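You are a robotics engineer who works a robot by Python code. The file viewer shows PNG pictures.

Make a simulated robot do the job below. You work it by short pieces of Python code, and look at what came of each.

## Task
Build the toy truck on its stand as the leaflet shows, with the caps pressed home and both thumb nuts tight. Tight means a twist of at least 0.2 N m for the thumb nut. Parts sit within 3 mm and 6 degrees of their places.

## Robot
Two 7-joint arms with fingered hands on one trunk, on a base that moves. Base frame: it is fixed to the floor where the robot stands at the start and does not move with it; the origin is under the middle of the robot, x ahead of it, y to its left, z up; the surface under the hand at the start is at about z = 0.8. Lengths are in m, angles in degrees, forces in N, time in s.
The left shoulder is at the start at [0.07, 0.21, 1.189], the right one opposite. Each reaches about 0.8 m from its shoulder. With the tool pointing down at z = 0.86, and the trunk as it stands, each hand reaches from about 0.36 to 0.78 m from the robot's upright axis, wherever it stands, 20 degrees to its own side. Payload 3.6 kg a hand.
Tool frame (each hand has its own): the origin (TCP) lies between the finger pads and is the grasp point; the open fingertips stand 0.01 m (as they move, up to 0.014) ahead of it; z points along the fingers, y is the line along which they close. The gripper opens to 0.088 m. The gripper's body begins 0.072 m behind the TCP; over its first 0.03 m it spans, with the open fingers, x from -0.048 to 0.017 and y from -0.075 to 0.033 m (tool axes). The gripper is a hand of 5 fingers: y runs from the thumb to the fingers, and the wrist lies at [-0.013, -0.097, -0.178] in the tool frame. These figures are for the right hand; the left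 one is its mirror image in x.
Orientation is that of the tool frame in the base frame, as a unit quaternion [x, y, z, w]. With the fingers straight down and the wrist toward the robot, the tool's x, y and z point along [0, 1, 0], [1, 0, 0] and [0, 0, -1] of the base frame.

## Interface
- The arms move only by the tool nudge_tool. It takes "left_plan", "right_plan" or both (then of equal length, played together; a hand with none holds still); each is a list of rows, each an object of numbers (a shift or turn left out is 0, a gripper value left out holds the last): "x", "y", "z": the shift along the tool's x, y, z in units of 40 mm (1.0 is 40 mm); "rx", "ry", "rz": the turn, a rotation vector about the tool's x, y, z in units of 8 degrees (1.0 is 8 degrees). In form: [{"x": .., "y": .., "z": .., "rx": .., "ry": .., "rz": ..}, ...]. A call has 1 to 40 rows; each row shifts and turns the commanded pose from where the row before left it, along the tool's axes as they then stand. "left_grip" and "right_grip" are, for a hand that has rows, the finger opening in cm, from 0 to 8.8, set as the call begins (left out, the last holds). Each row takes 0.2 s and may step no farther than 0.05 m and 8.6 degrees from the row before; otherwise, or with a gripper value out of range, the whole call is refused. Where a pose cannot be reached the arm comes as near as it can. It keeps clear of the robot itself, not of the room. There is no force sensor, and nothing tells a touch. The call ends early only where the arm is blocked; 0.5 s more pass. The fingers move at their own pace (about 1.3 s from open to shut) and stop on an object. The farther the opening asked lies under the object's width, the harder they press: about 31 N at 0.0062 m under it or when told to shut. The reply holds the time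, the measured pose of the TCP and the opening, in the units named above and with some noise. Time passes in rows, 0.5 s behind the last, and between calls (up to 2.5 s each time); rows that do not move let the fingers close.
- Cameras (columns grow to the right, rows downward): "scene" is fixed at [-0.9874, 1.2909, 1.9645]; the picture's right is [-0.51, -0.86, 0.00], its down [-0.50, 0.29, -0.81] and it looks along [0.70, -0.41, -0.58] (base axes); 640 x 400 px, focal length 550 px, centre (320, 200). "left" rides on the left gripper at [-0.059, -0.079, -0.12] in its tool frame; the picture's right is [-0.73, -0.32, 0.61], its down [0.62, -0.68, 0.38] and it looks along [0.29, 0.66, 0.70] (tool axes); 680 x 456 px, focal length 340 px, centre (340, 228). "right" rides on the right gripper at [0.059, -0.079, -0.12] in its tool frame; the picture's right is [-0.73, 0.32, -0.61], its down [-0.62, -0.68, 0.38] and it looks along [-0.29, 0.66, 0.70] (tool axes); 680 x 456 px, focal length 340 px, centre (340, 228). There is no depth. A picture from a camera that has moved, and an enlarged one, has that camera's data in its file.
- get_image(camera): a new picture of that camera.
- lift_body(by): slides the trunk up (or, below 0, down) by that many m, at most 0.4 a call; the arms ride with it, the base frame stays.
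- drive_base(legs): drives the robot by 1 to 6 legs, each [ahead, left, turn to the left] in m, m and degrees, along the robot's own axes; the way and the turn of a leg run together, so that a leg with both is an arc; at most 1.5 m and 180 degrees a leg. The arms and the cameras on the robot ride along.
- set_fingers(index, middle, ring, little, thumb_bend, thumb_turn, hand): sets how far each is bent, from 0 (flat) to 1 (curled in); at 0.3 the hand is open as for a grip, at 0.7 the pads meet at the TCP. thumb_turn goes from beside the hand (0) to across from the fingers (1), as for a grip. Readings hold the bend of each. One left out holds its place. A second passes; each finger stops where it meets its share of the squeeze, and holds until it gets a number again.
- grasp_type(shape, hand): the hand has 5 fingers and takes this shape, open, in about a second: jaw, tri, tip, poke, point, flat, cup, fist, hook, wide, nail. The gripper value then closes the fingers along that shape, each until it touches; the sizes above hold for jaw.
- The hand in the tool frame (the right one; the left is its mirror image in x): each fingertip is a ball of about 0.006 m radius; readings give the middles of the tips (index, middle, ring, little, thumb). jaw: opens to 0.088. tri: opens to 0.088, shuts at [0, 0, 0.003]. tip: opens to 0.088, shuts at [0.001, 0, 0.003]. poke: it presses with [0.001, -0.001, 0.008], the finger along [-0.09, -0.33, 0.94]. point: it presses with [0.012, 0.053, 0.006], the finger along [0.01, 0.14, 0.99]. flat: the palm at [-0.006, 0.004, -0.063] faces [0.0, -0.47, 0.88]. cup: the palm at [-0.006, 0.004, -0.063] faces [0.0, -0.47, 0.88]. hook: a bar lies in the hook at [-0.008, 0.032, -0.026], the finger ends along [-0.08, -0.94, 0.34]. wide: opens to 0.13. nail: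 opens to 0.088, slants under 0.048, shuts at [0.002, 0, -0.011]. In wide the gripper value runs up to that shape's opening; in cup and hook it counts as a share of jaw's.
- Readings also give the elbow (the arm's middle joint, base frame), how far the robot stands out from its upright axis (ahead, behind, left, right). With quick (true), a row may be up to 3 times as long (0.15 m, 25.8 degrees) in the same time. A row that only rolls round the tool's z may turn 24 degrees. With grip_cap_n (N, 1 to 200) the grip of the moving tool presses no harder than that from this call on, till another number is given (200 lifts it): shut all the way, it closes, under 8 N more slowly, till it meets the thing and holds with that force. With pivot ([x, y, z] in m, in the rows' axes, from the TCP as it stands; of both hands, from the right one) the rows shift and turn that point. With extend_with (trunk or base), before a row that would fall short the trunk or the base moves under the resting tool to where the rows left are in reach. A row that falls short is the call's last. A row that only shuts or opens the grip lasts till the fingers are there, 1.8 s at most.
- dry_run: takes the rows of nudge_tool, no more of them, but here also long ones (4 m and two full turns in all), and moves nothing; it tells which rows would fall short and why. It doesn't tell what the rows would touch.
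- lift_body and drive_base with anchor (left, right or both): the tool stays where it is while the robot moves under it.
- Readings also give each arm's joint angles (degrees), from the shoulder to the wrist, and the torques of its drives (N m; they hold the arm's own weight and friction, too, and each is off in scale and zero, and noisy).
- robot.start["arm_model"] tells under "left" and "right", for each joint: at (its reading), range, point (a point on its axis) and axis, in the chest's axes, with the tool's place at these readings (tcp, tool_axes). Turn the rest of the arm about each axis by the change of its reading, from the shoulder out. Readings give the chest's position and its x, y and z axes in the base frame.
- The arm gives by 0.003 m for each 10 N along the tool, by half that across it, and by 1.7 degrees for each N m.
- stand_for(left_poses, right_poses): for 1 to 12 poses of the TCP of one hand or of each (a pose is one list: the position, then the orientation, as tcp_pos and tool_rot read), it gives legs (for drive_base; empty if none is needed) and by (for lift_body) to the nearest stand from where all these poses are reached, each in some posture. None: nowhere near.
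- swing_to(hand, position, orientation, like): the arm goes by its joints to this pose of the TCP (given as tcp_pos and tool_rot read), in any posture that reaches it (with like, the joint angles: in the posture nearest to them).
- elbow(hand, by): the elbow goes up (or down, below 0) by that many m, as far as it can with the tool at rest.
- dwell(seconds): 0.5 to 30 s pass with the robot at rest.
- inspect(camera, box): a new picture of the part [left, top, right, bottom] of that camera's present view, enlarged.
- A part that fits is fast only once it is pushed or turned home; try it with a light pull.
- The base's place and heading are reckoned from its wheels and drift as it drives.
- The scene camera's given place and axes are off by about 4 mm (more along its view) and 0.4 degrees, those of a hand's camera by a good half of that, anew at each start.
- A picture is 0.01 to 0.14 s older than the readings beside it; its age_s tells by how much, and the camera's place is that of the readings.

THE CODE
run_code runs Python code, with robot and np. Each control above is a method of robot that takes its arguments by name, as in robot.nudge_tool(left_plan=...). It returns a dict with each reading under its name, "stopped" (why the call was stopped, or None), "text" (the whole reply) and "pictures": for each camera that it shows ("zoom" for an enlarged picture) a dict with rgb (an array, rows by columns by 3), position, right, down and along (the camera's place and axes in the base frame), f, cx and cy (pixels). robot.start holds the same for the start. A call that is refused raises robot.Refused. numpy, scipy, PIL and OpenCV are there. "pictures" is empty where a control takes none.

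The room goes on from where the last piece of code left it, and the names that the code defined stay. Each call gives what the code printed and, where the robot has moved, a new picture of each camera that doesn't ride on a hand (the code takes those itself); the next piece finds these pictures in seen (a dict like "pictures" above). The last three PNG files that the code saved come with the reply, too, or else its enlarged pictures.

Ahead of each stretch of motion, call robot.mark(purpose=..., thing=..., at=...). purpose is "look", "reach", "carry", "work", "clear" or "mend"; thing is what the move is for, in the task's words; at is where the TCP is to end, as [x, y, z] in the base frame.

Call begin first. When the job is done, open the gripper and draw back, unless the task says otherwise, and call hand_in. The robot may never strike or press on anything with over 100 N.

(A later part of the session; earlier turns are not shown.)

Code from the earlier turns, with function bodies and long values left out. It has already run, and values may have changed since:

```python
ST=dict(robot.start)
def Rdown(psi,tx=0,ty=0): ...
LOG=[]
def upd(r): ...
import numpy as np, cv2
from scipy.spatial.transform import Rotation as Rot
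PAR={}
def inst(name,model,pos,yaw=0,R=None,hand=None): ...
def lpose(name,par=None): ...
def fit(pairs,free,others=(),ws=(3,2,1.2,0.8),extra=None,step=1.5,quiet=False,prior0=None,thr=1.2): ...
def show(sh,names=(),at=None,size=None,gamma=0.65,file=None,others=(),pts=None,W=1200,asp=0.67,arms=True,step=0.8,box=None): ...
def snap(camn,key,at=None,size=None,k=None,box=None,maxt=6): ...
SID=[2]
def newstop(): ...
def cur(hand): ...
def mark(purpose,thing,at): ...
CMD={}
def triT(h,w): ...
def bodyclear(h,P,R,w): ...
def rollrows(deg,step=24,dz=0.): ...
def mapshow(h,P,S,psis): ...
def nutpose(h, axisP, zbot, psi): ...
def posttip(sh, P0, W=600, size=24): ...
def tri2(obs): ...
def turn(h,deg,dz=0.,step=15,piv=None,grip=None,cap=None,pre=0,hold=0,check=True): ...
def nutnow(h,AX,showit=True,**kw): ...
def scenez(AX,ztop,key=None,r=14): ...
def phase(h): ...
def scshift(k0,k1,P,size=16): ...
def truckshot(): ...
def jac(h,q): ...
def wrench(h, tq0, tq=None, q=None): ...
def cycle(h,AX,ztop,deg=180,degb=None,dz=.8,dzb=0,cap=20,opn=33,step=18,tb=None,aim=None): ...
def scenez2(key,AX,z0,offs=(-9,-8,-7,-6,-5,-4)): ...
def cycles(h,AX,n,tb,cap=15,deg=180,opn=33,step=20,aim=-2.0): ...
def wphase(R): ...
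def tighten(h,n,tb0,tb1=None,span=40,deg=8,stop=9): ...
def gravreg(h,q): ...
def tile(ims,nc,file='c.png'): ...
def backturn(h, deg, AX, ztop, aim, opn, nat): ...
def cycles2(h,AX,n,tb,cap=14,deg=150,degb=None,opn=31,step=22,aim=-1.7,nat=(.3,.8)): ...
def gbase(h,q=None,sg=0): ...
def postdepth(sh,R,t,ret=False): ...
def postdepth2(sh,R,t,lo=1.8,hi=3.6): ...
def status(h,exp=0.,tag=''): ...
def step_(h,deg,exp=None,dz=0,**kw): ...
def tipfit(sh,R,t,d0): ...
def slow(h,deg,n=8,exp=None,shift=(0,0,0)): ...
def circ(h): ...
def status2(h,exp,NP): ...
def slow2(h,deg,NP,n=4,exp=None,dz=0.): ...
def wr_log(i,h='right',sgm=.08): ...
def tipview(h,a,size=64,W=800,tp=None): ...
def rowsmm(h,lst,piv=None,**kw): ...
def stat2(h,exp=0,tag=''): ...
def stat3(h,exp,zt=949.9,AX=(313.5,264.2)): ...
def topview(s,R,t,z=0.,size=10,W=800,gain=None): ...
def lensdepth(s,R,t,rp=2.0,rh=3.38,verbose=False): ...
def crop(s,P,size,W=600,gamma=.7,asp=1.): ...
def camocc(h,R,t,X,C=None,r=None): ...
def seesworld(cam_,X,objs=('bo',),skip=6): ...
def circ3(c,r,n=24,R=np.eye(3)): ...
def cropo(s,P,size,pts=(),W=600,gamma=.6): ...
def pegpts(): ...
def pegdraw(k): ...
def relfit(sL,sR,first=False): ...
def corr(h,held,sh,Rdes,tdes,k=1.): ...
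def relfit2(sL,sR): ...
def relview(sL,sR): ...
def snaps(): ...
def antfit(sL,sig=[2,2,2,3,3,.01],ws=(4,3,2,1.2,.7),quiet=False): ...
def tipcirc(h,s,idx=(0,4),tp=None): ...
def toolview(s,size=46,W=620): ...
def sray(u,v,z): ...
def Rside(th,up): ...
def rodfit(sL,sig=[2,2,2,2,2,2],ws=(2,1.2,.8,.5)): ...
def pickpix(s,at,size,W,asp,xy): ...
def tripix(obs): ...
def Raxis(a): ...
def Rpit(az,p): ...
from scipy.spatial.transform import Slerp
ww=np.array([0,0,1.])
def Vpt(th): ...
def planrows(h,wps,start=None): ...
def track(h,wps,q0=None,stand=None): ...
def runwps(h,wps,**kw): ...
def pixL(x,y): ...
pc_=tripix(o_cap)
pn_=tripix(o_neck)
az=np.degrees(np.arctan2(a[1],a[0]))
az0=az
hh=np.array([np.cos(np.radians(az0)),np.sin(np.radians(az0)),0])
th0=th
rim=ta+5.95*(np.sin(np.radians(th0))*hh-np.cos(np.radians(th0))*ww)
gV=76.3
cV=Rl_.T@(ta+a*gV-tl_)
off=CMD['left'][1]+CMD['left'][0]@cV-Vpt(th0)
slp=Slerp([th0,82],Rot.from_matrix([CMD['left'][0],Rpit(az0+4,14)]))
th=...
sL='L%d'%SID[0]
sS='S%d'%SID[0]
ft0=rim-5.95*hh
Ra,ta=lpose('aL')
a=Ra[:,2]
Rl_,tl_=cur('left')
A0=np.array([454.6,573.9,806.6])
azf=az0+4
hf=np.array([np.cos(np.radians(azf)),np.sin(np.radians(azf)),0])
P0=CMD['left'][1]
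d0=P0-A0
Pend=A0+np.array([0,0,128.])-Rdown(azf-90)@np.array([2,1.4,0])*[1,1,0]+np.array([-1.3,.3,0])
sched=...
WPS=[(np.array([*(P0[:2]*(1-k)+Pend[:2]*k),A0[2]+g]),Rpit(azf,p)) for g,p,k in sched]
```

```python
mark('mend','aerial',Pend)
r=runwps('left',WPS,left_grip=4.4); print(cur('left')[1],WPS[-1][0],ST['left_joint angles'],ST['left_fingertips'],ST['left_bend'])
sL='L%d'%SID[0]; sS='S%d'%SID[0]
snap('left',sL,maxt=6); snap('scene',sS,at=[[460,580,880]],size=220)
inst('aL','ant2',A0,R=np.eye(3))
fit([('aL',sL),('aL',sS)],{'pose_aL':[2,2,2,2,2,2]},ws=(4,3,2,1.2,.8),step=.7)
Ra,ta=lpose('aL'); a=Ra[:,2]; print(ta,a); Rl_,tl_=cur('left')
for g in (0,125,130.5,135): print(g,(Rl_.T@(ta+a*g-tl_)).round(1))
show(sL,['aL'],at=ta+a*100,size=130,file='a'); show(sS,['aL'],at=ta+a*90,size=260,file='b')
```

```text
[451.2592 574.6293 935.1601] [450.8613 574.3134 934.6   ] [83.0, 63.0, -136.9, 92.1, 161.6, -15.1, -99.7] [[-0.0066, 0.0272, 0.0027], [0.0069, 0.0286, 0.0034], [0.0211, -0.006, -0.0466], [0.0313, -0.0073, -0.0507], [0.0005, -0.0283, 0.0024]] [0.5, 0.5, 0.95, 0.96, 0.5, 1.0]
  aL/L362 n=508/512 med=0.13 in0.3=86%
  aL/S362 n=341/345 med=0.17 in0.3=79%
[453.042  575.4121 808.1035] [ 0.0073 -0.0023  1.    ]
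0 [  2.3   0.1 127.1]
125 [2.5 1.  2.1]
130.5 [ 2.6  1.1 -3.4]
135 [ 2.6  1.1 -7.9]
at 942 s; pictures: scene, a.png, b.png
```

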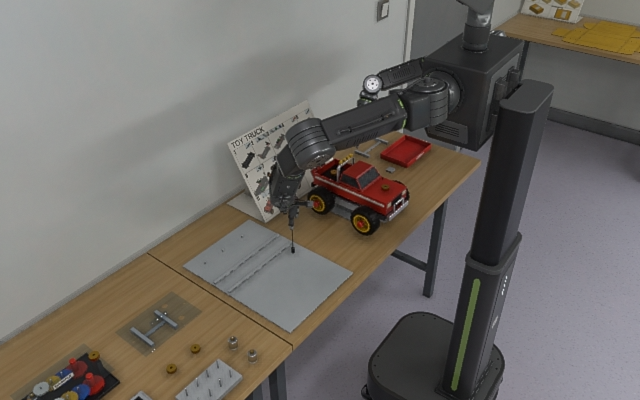

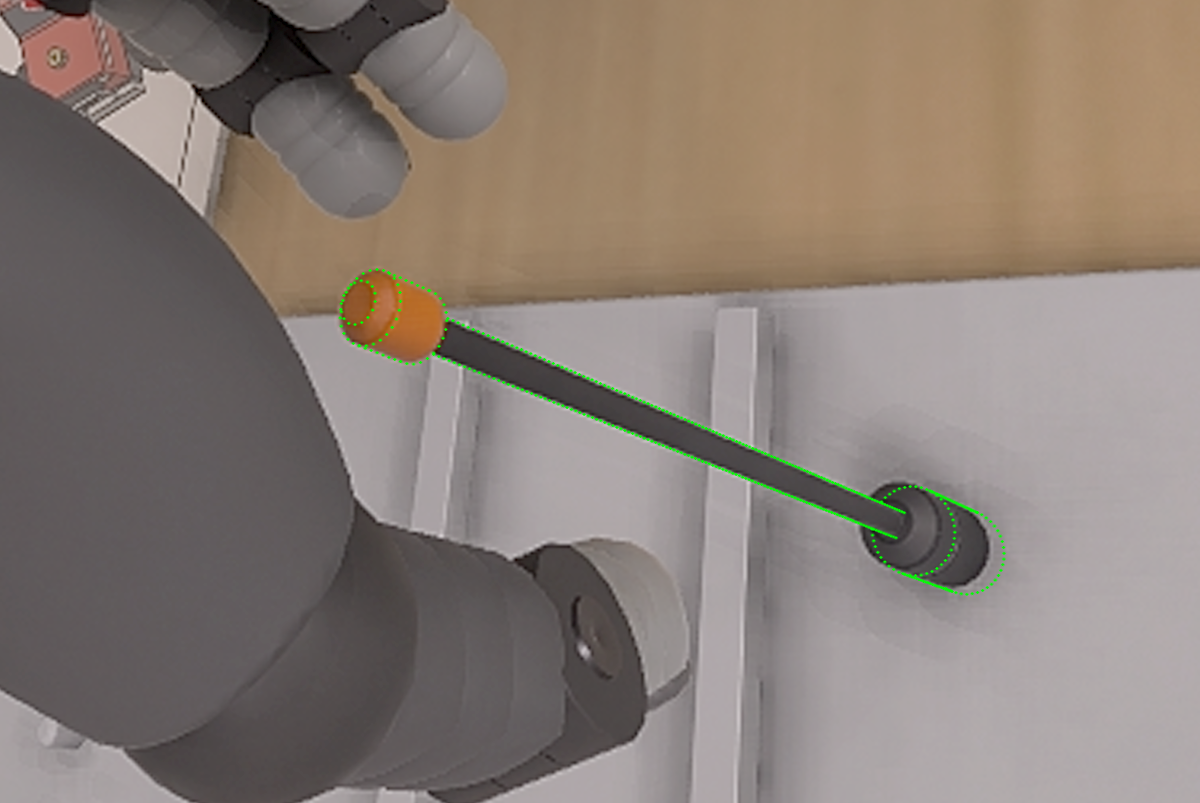

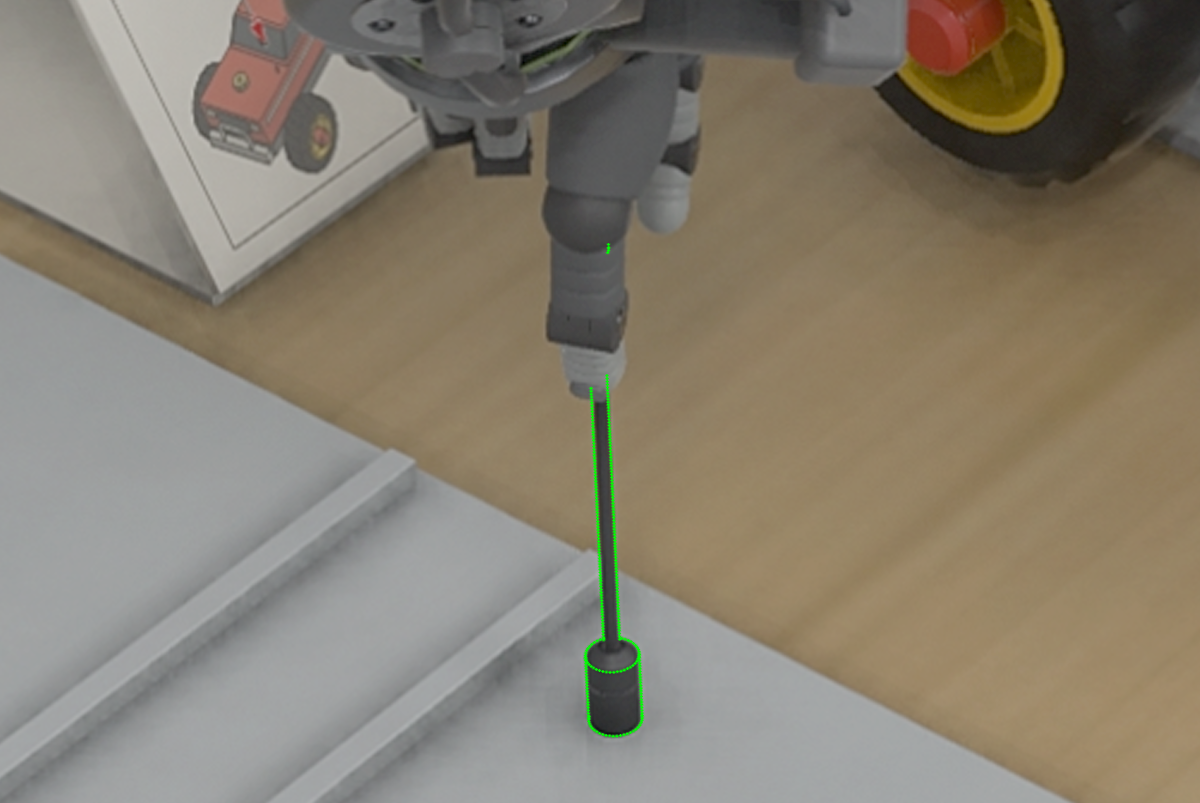

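```python
Rl_,tl_=cur('left')
inst('aL','ant2',[454.3,575.5,806.3],R=np.eye(3))
k='err_%d_left'%SID[0]
fit([('aL',sL),('rails',sL)],{'pose_aL':[3,3,.3,.02,.02,.02],k:[.3,.3,.3,1,1,1]},ws=(4,3,2,1.2,.8),step=.7)
print(PAR[k].round(2)); Ra,ta=lpose('aL'); a=Ra[:,2]; print(ta,a); Rl_,tl_=cur('left'); print(tl_)
for g in (0,125,130.5,135): print(g,(Rl_.T@(ta+a*g-tl_)).round(1))
show(sL,['aL','rails'],at=ta+a*90,size=120,file='a')
```

```text
aL/L362 n=512/512 med=0.07 in0.3=94%
  rails/L362 n=832/904 med=0.09 in0.3=87%
[ 0.05  0.04  0.04  0.24 -0.39  0.26]
[456.1466 574.0979 806.2744] [0. 0. 1.]
[451.5033 574.2416 935.4166]
0 [  4.2   2.6 129.1]
125 [3.9 2.6 4.1]
130.5 [ 3.8  2.6 -1.4]
135 [ 3.8  2.6 -5.9]
at 942 s; pictures: a.png
```

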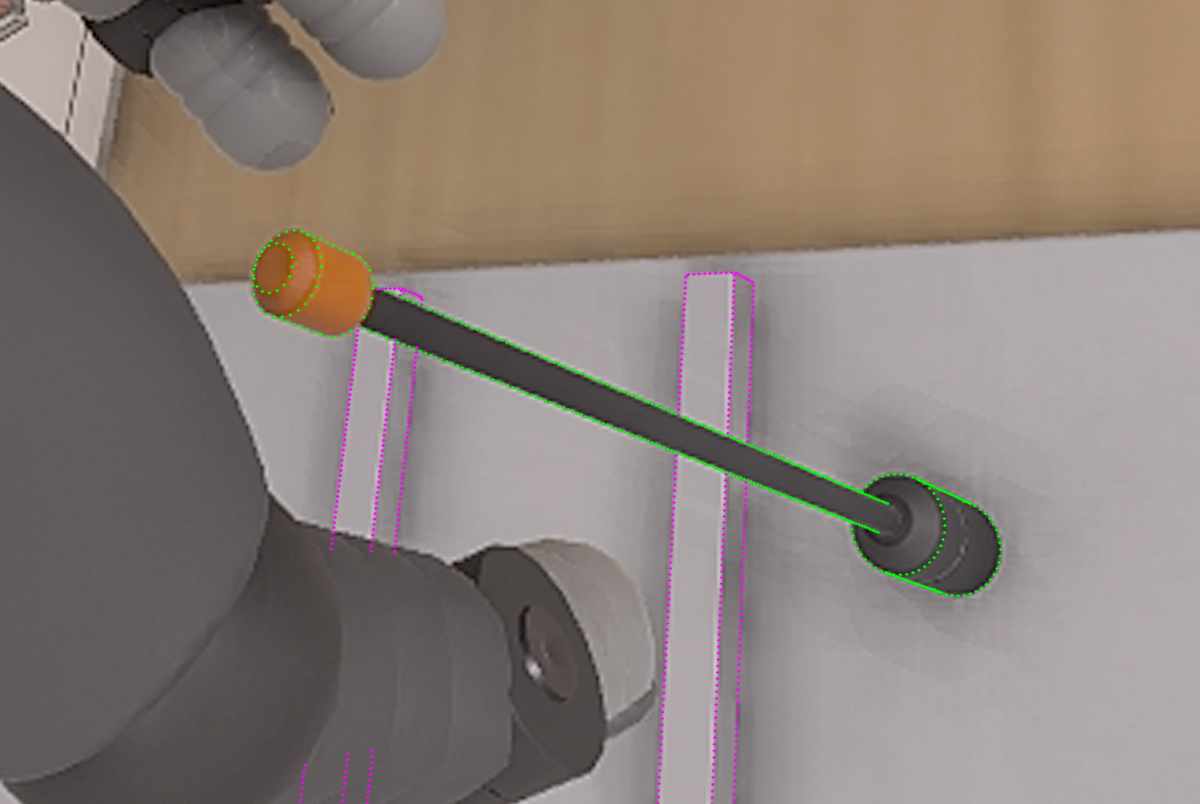

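```python
def setf(h,**kw):
    r=upd(robot.set_fingers(hand=h,**kw)); newstop(); print(np.round(np.array(ST[h+'_fingertips'])*1000,1).tolist(),ST[h+'_bend']); return r
mark('reach','aerial',tl_)
setf('left',index=.665,middle=.665,thumb_bend=.665)
sL='L%d'%SID[0]; snap('left',sL,at=[ta+a*125],size=70); tile([crop(sL,ta+a*125,70,W=1000,asp=.8)],1,'a.png')
```

```text
[[-5.6, 18.8, 4.7], [10.6, 19.6, 4.6], [21.1, -6.0, -46.6], [31.3, -7.3, -50.7], [-1.6, -11.4, 3.1]] [0.57, 0.57, 0.95, 0.96, 0.66, 1.0]
at 944 s; pictures: scene, a.png
```

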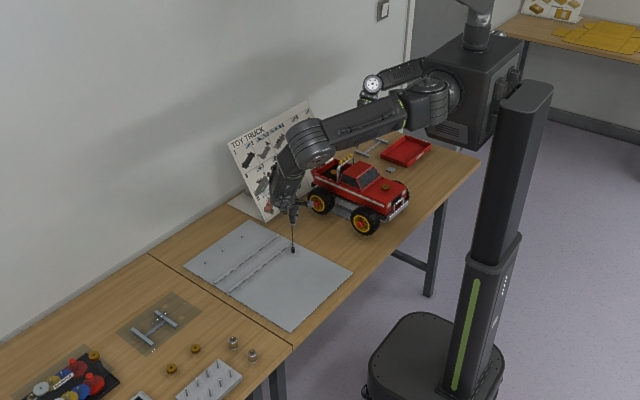

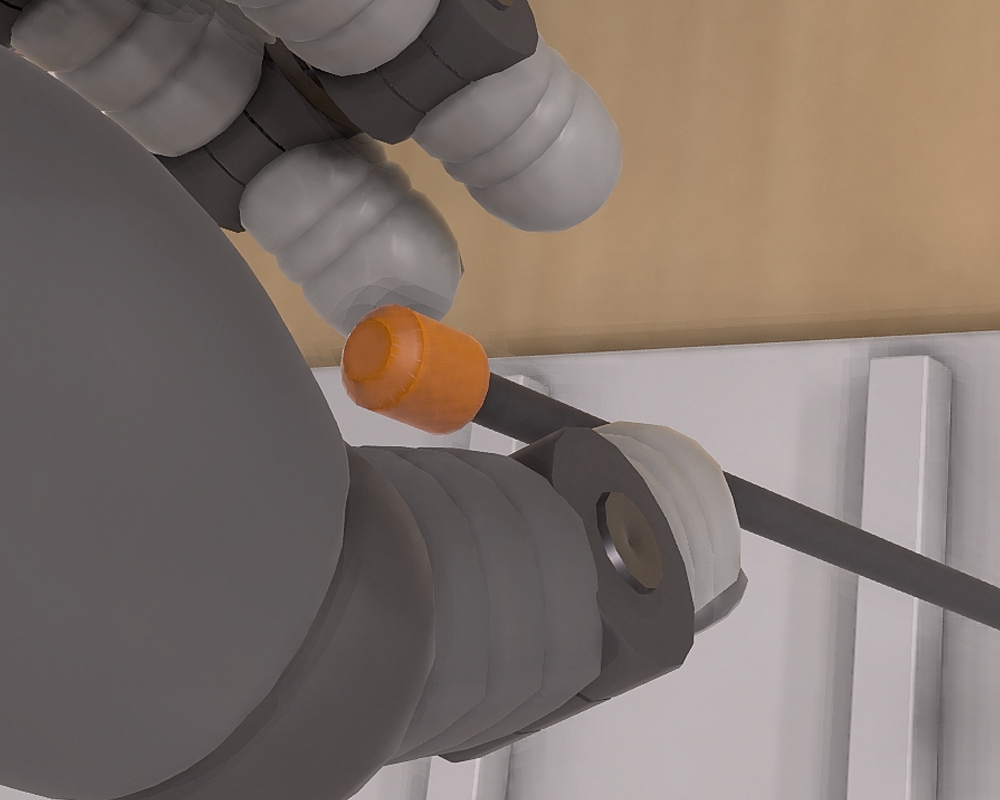

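```python
r=upd(robot.dwell(seconds=.5)); newstop(); print(np.round(np.array(ST['left_fingertips'])*1000,1).tolist(),ST['left_bend']); print(r['text'][:600])
sL='L%d'%SID[0]; snap('left',sL,at=[ta+a*125],size=70); tile([crop(sL,ta+a*125,70,W=1000,asp=.8)],1,'a.png')
```

```text
[[-5.5, 11.6, 3.0], [10.0, 13.9, 3.6], [21.1, -6.0, -46.6], [31.3, -7.3, -50.7], [-2.0, -10.8, 1.8]] [0.64, 0.62, 0.95, 0.96, 0.66, 1.0]
t: 944.0
left_tcp_pos: [0.207, 0.6996, 0.9354]
left_tool_rot: [0.889, 0.457, -0.002, 0.001]
left_grip_width: 0.0084
left_shape: fingers
left_bend: [0.64, 0.62, 0.95, 0.96, 0.66, 1.0]
left_fingertips: [[-0.0055, 0.0116, 0.003], [0.01, 0.0139, 0.0036], [0.0211, -0.006, -0.0466], [0.0313, -0.0073, -0.0507], [-0.002, -0.0108, 0.0018]]
left_joint angles: [82.9, 63.0, -136.9, 92.1, 161.6, -15.1, -99.7]
left_joint torques: [9.02, 1.38, 4.59, 0.22, 0.04, -0.13, -0.05]
left_elbow: [-0.0415, 0.7682, 1.3508]
right_tcp_pos: [0.4288, 0.3068, 0.9902]
right_tool_rot: [-0.234, 0.972, 0.002, -0.002]
right_grip
at 944 s; pictures: scene, a.png
```

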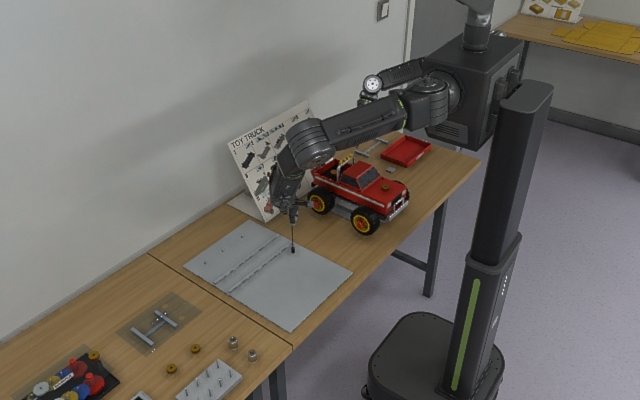

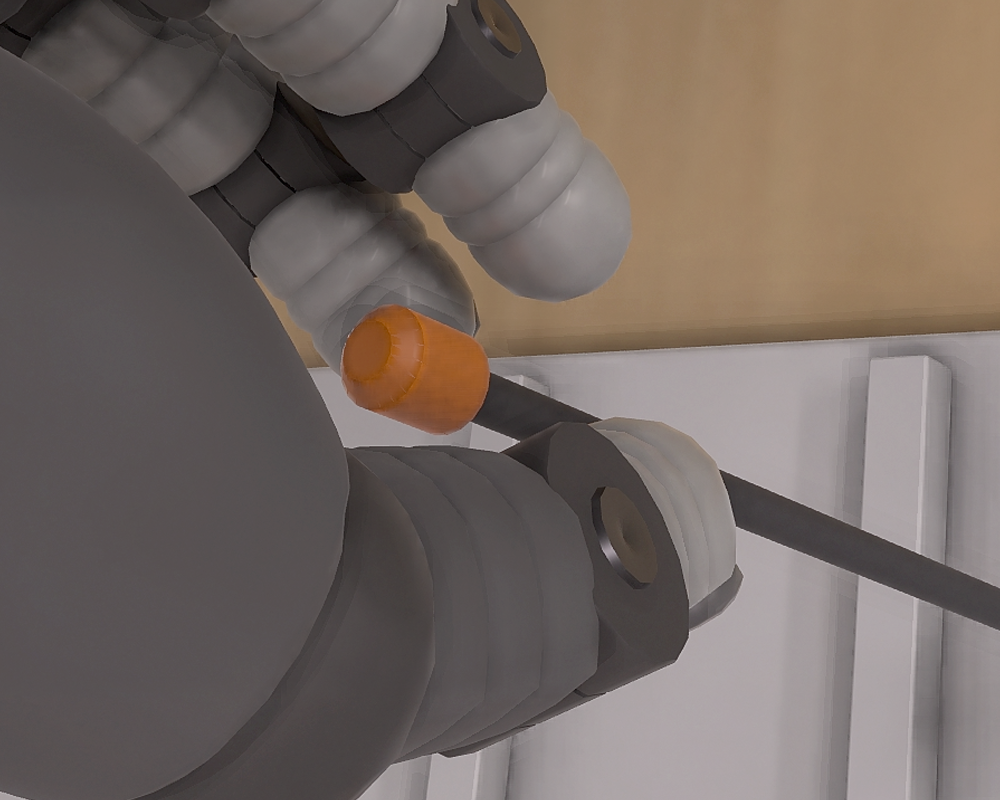

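```python
last={}
for i,L in enumerate(LOG):
    for h in('left','right'):
        if L.get(h+'_shape')=='fingers':
            f=np.round(np.array(L[h+'_fingertips'])[[0,1,4]]*1000,1).tolist(); b=L[h+'_bend']
            key=(tuple(b))
            if last.get(h)!=key and max(b[0],b[1],b[4])>.6: print(i,h[0],b,f)
            last[h]=key
```

```text
92 l [0.7, 0.7, 1.0, 1.0, 0.6, 1.0] [[-6.1, 7.5, 1.8], [7.7, 7.7, 2.0], [1.6, -22.6, 1.1]]
284 r [0.68, 0.67, 1.0, 1.0, 0.76, 0.94] [[6.2, 10.1, 2.3], [-6.4, 10.5, 2.1], [13.6, 7.0, -7.2]]
338 r [0.64, 0.64, 0.97, 0.98, 0.63, 1.0] [[4.5, 12.9, 3.1], [-9.7, 13.4, 2.6], [0.1, -13.8, 2.0]]
339 r [0.65, 0.65, 0.97, 0.98, 0.62, 1.0] [[5.2, 11.7, 3.0], [-8.9, 12.5, 3.3], [0.1, -13.8, 2.0]]
341 r [0.64, 0.68, 0.97, 0.98, 0.66, 1.0] [[5.0, 10.5, 4.1], [-10.4, 9.9, 1.9], [-0.7, -12.6, 2.5]]
342 r [0.59, 0.67, 0.97, 0.98, 0.62, 1.0] [[5.2, 16.2, 3.5], [-8.2, 9.6, 3.5], [0.9, -14.4, 2.3]]
347 r [0.66, 0.63, 1.0, 1.0, 0.64, 0.98] [[3.4, 10.7, 2.6], [-13.0, 14.2, 2.6], [5.2, -11.6, 1.9]]
374 l [0.57, 0.57, 0.95, 0.96, 0.66, 1.0] [[-5.6, 18.8, 4.7], [10.6, 19.6, 4.6], [-1.6, -11.4, 3.1]]
375 l [0.64, 0.62, 0.95, 0.96, 0.66, 1.0] [[-5.5, 11.6, 3.0], [10.0, 13.9, 3.6], [-2.0, -10.8, 1.8]]
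at 944 s; pictures: none, as the robot has not moved
```

```python
r=upd(robot.nudge_tool(left_plan=[{'z':0.0}],grip_cap_n=25)); newstop(); print(np.round(np.array(ST['left_fingertips'])*1000,1).tolist(),ST['left_bend'],ST['left_shape'],cur('left')[1])
sL='L%d'%SID[0]; snap('left',sL,at=[ta+a*125],size=70); tile([crop(sL,ta+a*125,70,W=1000,asp=.8)],1,'a.png')
```

```text
[[-4.7, 11.4, 3.5], [9.6, 11.5, 3.3], [21.1, -6.0, -46.6], [31.3, -7.3, -50.7], [-2.0, -10.8, 1.8]] [0.66, 0.65, 0.95, 0.96, 0.66, 1.0] fingers [451.2182 574.6491 935.1139]
at 944 s; pictures: scene, a.png
```

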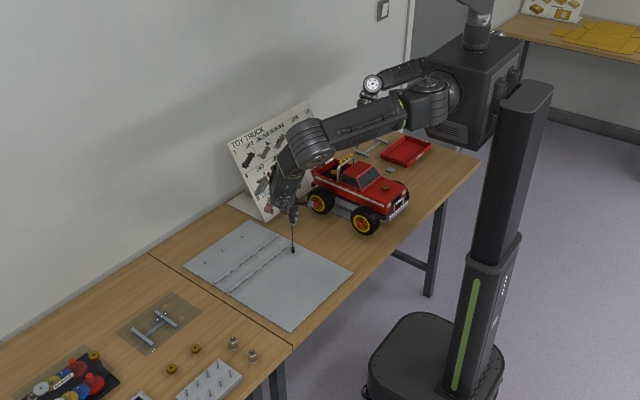

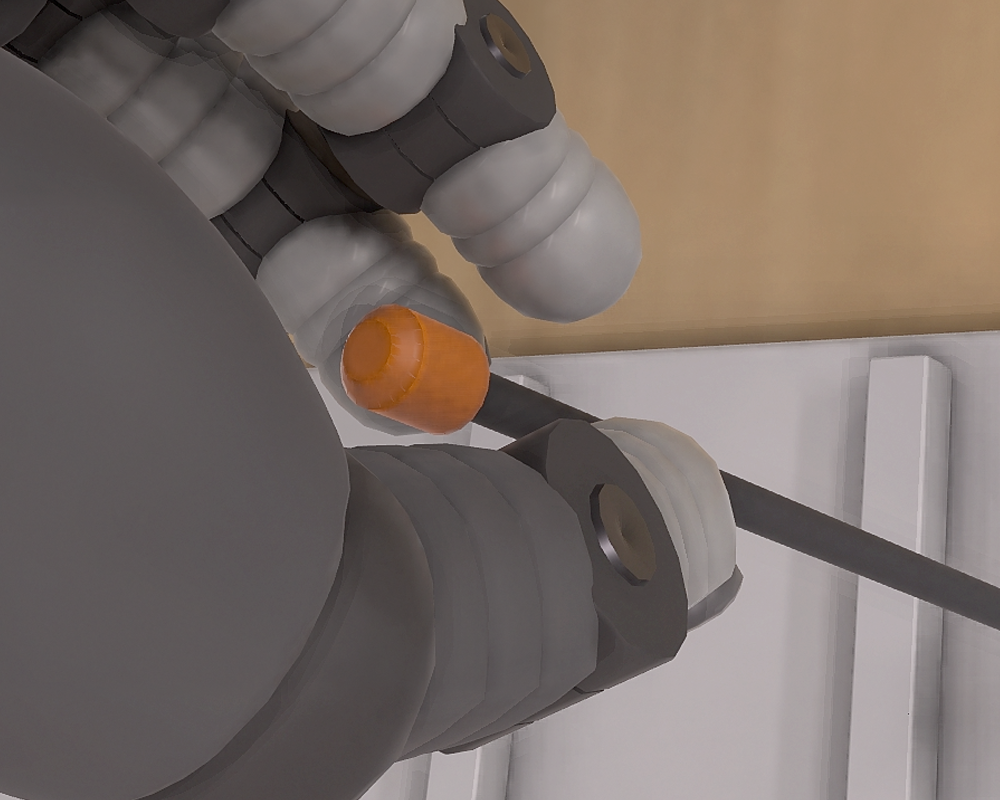

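```python
def cage(h='left'):
    f=np.array(ST[h+'_fingertips'])[[0,1,4]]*1000; p=f[:,:2]; A=2*(p[1:]-p[0]); b=(p[1:]**2).sum(1)-(p[0]**2).sum(); c=np.linalg.solve(A,b)
    print('centre',c.round(1),'r',round(np.linalg.norm(p[0]-c)-6,2),'gaps IM,IT,MT',[round(np.linalg.norm(p[i]-p[j])-12,1) for i,j in((0,1),(0,2),(1,2))],'z',f[:,2]); return c
setf('left',index=.698,middle=.71,thumb_bend=.70); cage()
sL='L%d'%SID[0]; snap('left',sL,at=[ta+a*125,ta],size=50); tile([crop(sL,ta+a*110,90,W=1200,asp=.7)],1,'a.png')
```

```text
[[-4.4, 6.8, 3.4], [8.5, 4.0, 3.0], [21.1, -6.0, -46.6], [31.3, -7.3, -50.7], [-2.1, -7.8, 3.1]] [0.69, 0.71, 0.95, 0.96, 0.69, 1.0]
centre [0.9 0.2] r 2.51 gaps IM,IT,MT [np.float64(1.2), np.float64(2.8), np.float64(3.9)] z [3.4 3.  3.1]
at 945 s; pictures: scene, a.png
```

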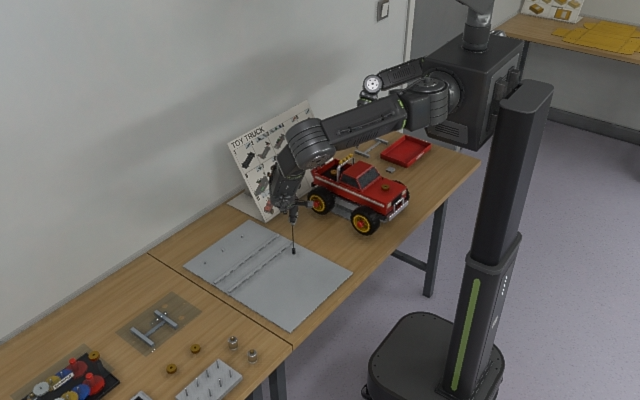

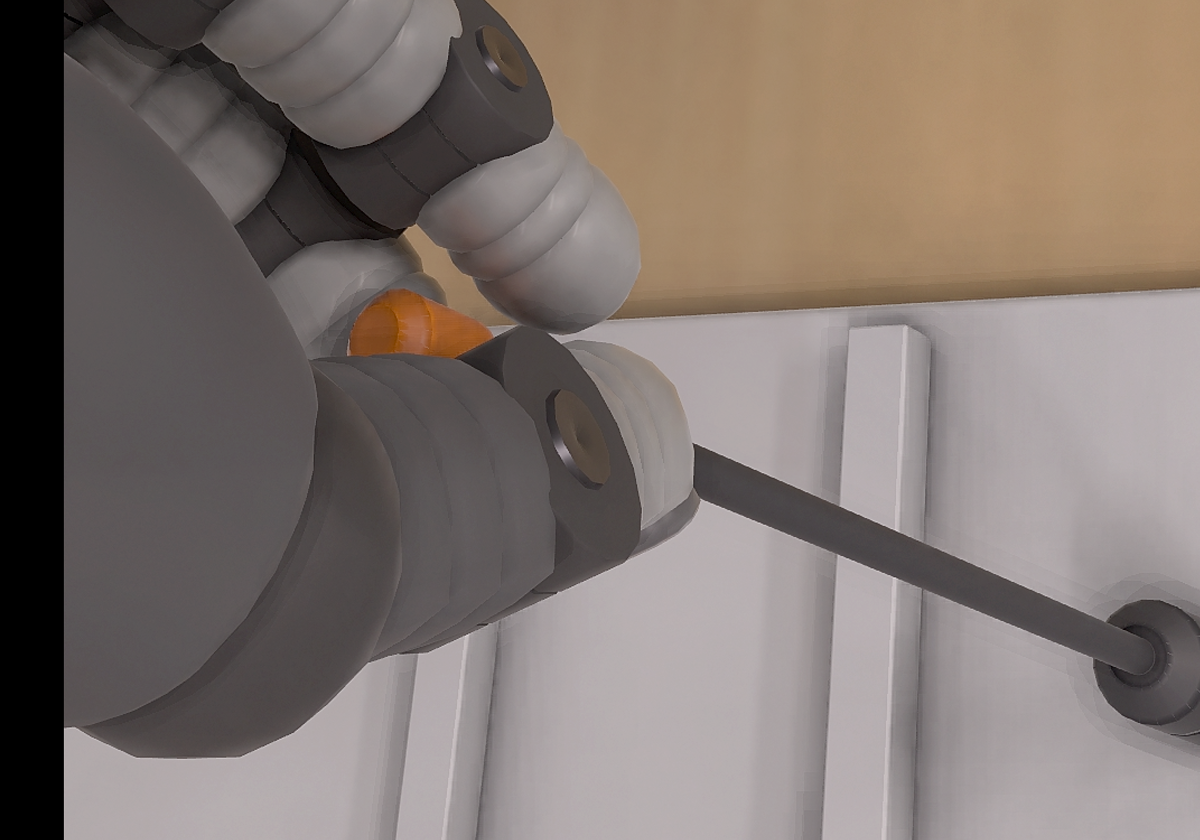

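```python
setf('left',thumb_bend=.709); cage()
sL='L%d'%SID[0]; sS='S%d'%SID[0]; snap('left',sL,at=[ta+a*125,ta],size=50); snap('scene',sS,at=[[455,575,880]],size=200)
fit([('aL',sL)],{'pose_aL':[1,1,.5,2,2,2]},ws=(4,3,2,1.2,.8),step=.7)
Ra,ta=lpose('aL'); a=Ra[:,2]; print(ta,a); Rl_,tl_=cur('left')
for g in (0,125,130.5,135): print(g,(Rl_.T@(ta+a*g-tl_)).round(1))
show(sL,['aL'],at=ta+a*90,size=120,file='a'); show(sS,['aL'],at=ta+a*90,size=260,file='b')
```

```text
[[-4.4, 6.8, 3.4], [8.5, 4.0, 3.0], [21.1, -6.0, -46.6], [31.3, -7.3, -50.7], [-2.1, -7.8, 3.1]] [0.69, 0.71, 0.95, 0.96, 0.69, 1.0]
centre [0.9 0.2] r 2.51 gaps IM,IT,MT [np.float64(1.2), np.float64(2.8), np.float64(3.9)] z [3.4 3.  3.1]
  aL/L367 n=390/453 med=0.05 in0.3=85%
[457.0478 576.0978 806.4704] [-0.0154 -0.0083  0.9998]
0 [  6.1   1.8 128.6]
125 [3.5 1.7 3.7]
130.5 [ 3.4  1.7 -1.8]
135 [ 3.3  1.7 -6.3]
at 946 s; pictures: scene, a.png, b.png
```

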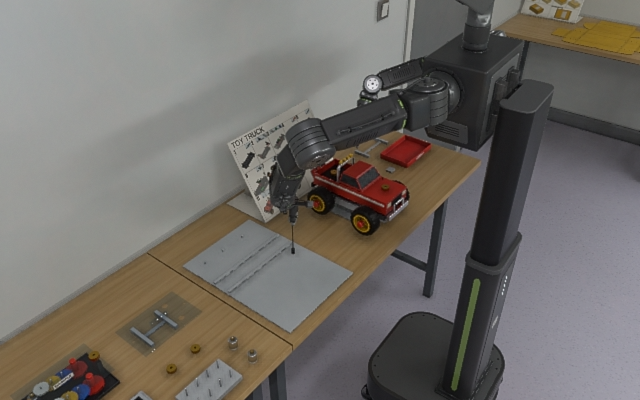

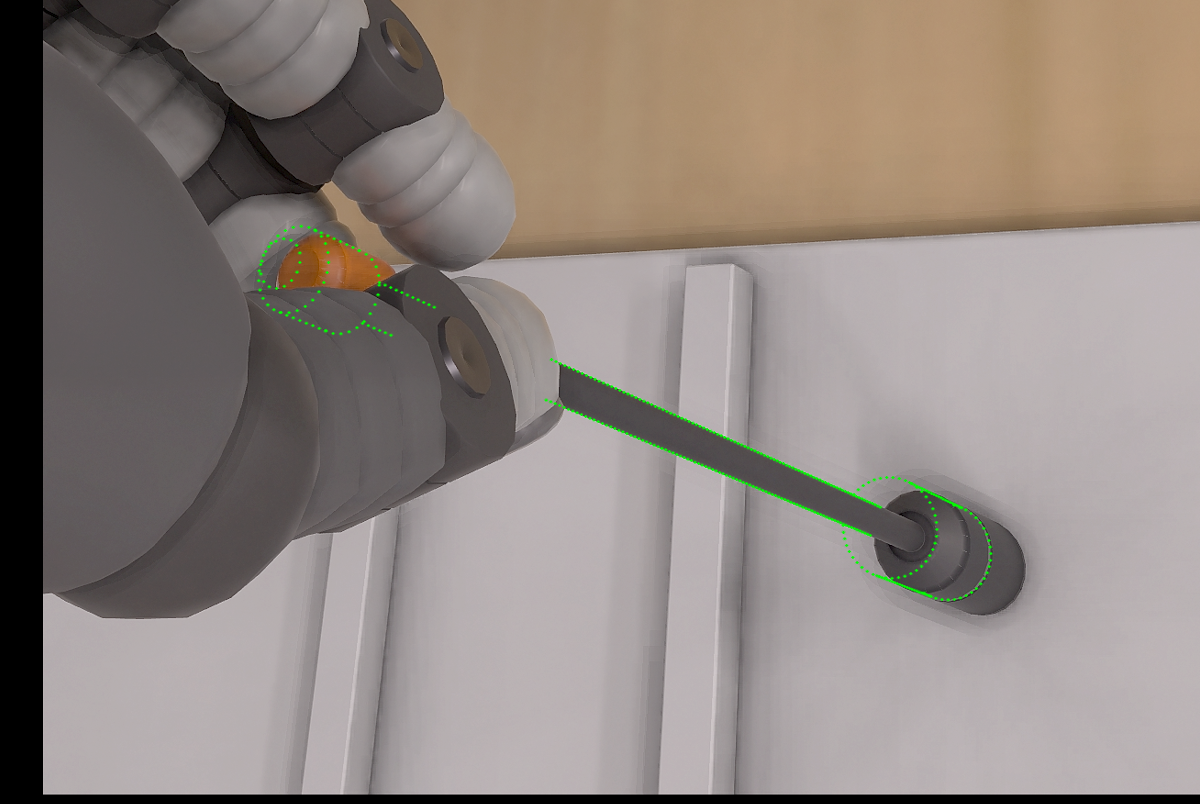

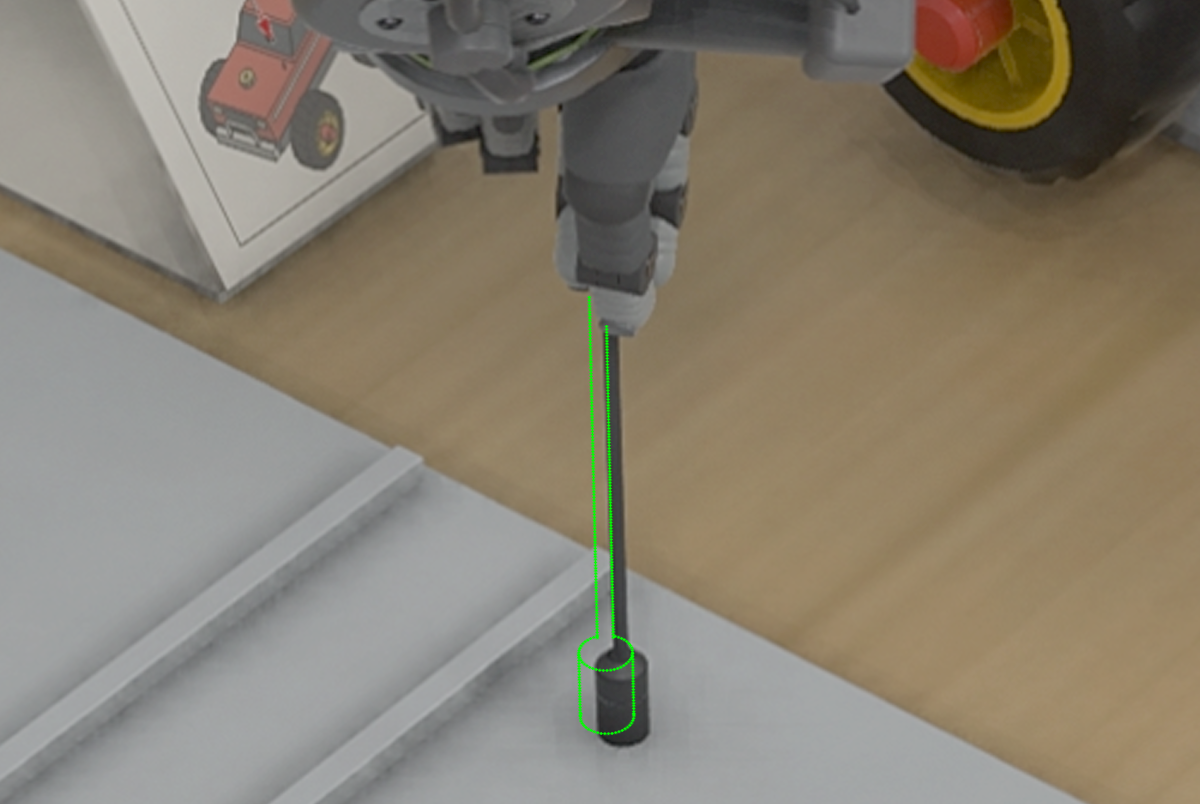

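```python
c0=tl_+Rl_@np.array([0,0,0.])
i1=crop('L366',c0,50,W=900,asp=.8); i2=crop('L367',c0,50,W=900,asp=.8); tile([i1,i2],2,'a.png')
k='err_%d_left'%SID[0]
fit([('rails',sL)],{k:[.3,.3,.3,1,1,1]},ws=(4,3,2,1.2,.8),step=.7); print(PAR[k].round(2))
inst('aL','ant2',[453.5,573.5,806.3],R=np.eye(3))
fit([('aL',sL)],{'pose_aL':[3,3,.5,1,1,1]},ws=(5,4,3,2,1.2,.8),step=.7)
Ra,ta=lpose('aL'); a=Ra[:,2]; print(ta,a); Rl_,tl_=cur('left')
for g in (0,125,130.5,135): print(g,(Rl_.T@(ta+a*g-tl_)).round(1))
show(sL,['aL'],at=ta+a*90,size=120,file='b')
```

```text
rails/L367 n=457/493 med=0.02 in0.3=95%
[-0.05  0.07  0.    0.23 -0.08  0.3 ]
  aL/L367 n=331/477 med=0.17 in0.3=67%
[454.4819 573.3909 806.2873] [-0.0059 -0.0147  0.9999]
0 [  2.5   2.5 129.1]
125 [0.3 3.8 4.1]
130.5 [ 0.2  3.8 -1.4]
135 [ 0.2  3.9 -5.9]
at 946 s; pictures: a.png, b.png
```

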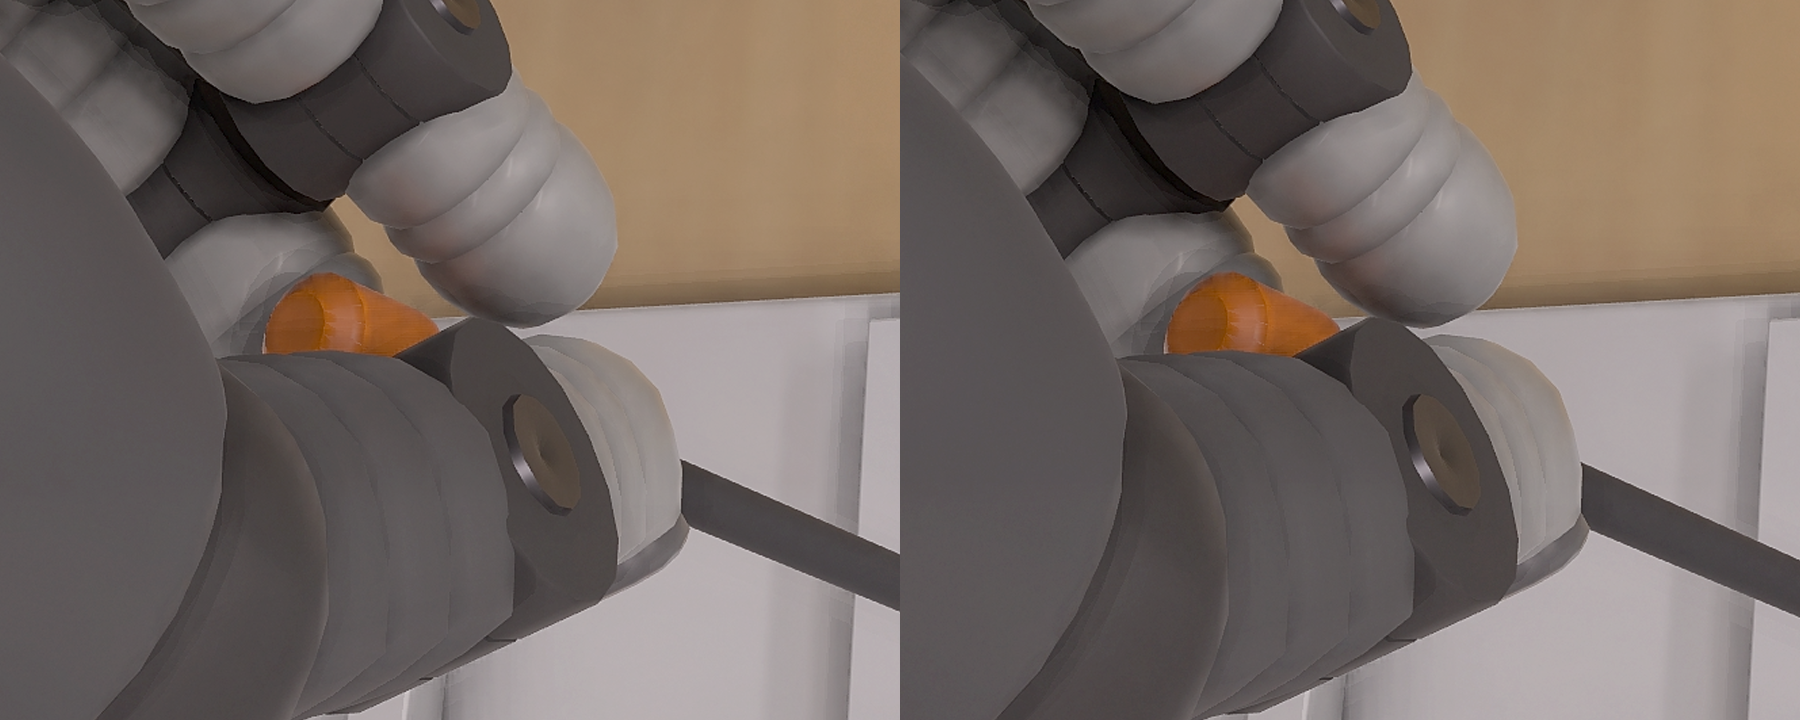

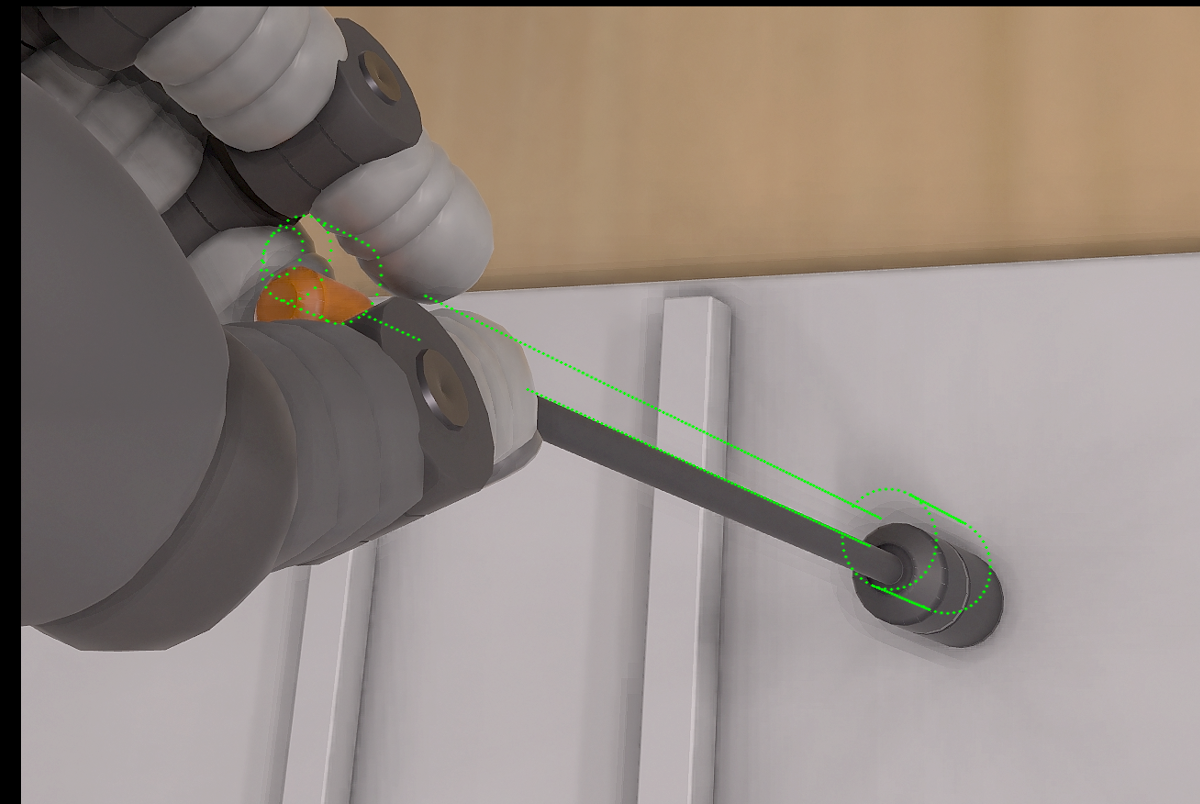

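```python
c0=tl_+Rl_@np.array([2.,.2,129]); inst('aL','ant2',[c0[0],c0[1],806.3],R=np.eye(3))
fit([('aL',sL)],{'pose_aL':[3,3,.5,1,1,1]},ws=(3,2,1.2,.8),step=.7)
Ra,ta=lpose('aL'); a=Ra[:,2]; print(ta,a); Rl_,tl_=cur('left')
for g in (0,125,130.5,135): print(g,(Rl_.T@(ta+a*g-tl_)).round(1))
show(sL,['aL'],at=ta+a*90,size=120,file='b')
```

```text
aL/L367 n=414/456 med=0.02 in0.3=97%
[452.857  577.4682 806.3254] [ 0.0047 -0.0143  0.9999]
0 [  3.3  -1.9 129.1]
125 [2.3 0.1 4.1]
130.5 [ 2.3  0.2 -1.4]
135 [ 2.2  0.3 -5.9]
at 946 s; pictures: b.png
```

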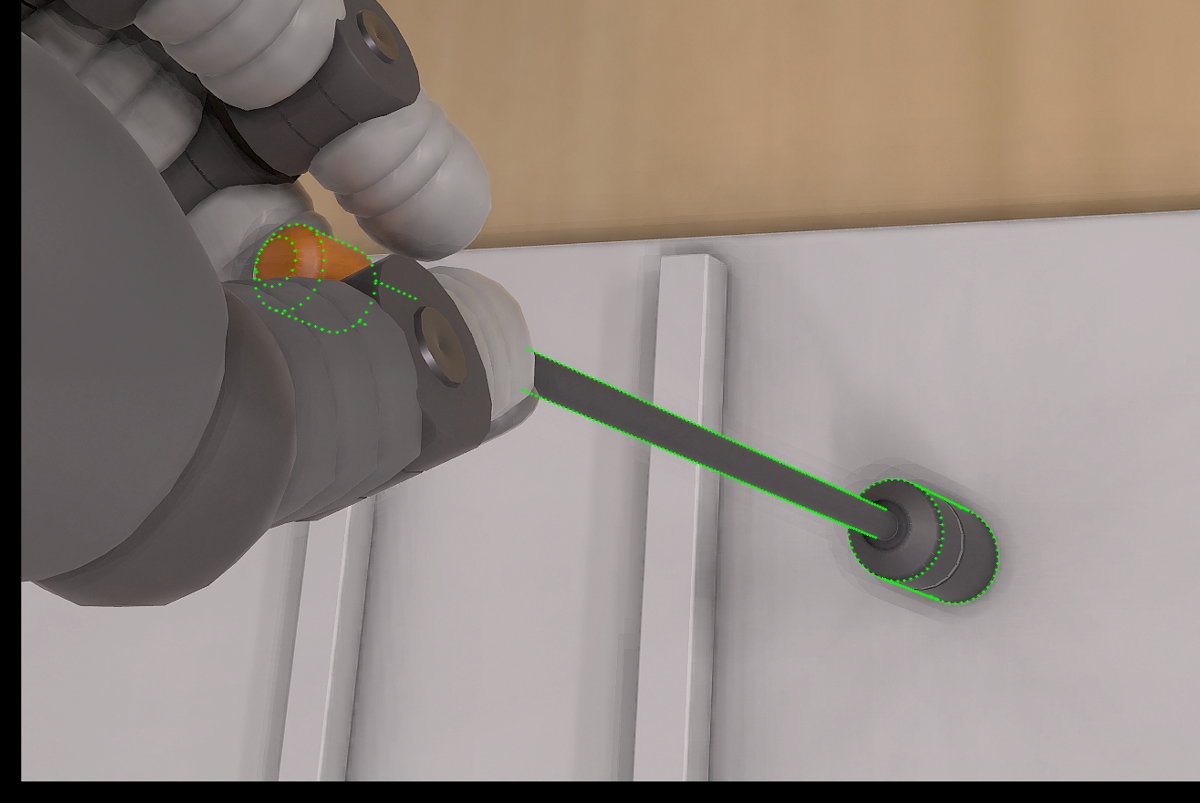

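```python
setf('left',thumb_bend=.727); cage()
sL='L%d'%SID[0]; snap('left',sL,at=[ta+a*125,ta],size=50)
k='err_%d_left'%SID[0]; fit([('rails',sL)],{k:[.3,.3,.3,1,1,1]},ws=(4,3,2,1.2,.8),step=.7)
fit([('aL',sL)],{'pose_aL':[3,3,1,1,1,1]},ws=(3,2,1.2,.8),step=.7)
Ra,ta=lpose('aL'); a=Ra[:,2]; print(ta,a); Rl_,tl_=cur('left')
for g in (0,125,130.5,135): print(g,(Rl_.T@(ta+a*g-tl_)).round(1))
show(sL,['aL'],at=ta+a*90,size=120,file='b')
c0=tl_; i1=crop('L367',c0,50,W=900,asp=.8); i2=crop(sL,c0,50,W=900,asp=.8); tile([i1,i2],2,'a.png')
```

```text
[[-4.4, 6.8, 3.4], [8.5, 4.0, 3.0], [21.1, -6.0, -46.6], [31.3, -7.3, -50.7], [-3.3, -4.7, 2.2]] [0.68, 0.71, 0.95, 0.96, 0.72, 1.0]
centre [1.2 1.5] r 1.69 gaps IM,IT,MT [np.float64(1.2), np.float64(-0.4), np.float64(2.7)] z [3.4 3.  2.2]
  rails/L368 n=491/514 med=0.02 in0.3=98%
  aL/L368 n=418/456 med=0.04 in0.3=88%
[454.2058 578.0058 806.0828] [ 0.0077 -0.0492  0.9988]
0 [  4.7  -1.6 129.2]
125 [1.7 4.2 4.4]
130.5 [ 1.6  4.5 -1.1]
135 [ 1.5  4.7 -5.6]
at 948 s; pictures: scene, b.png, a.png
```

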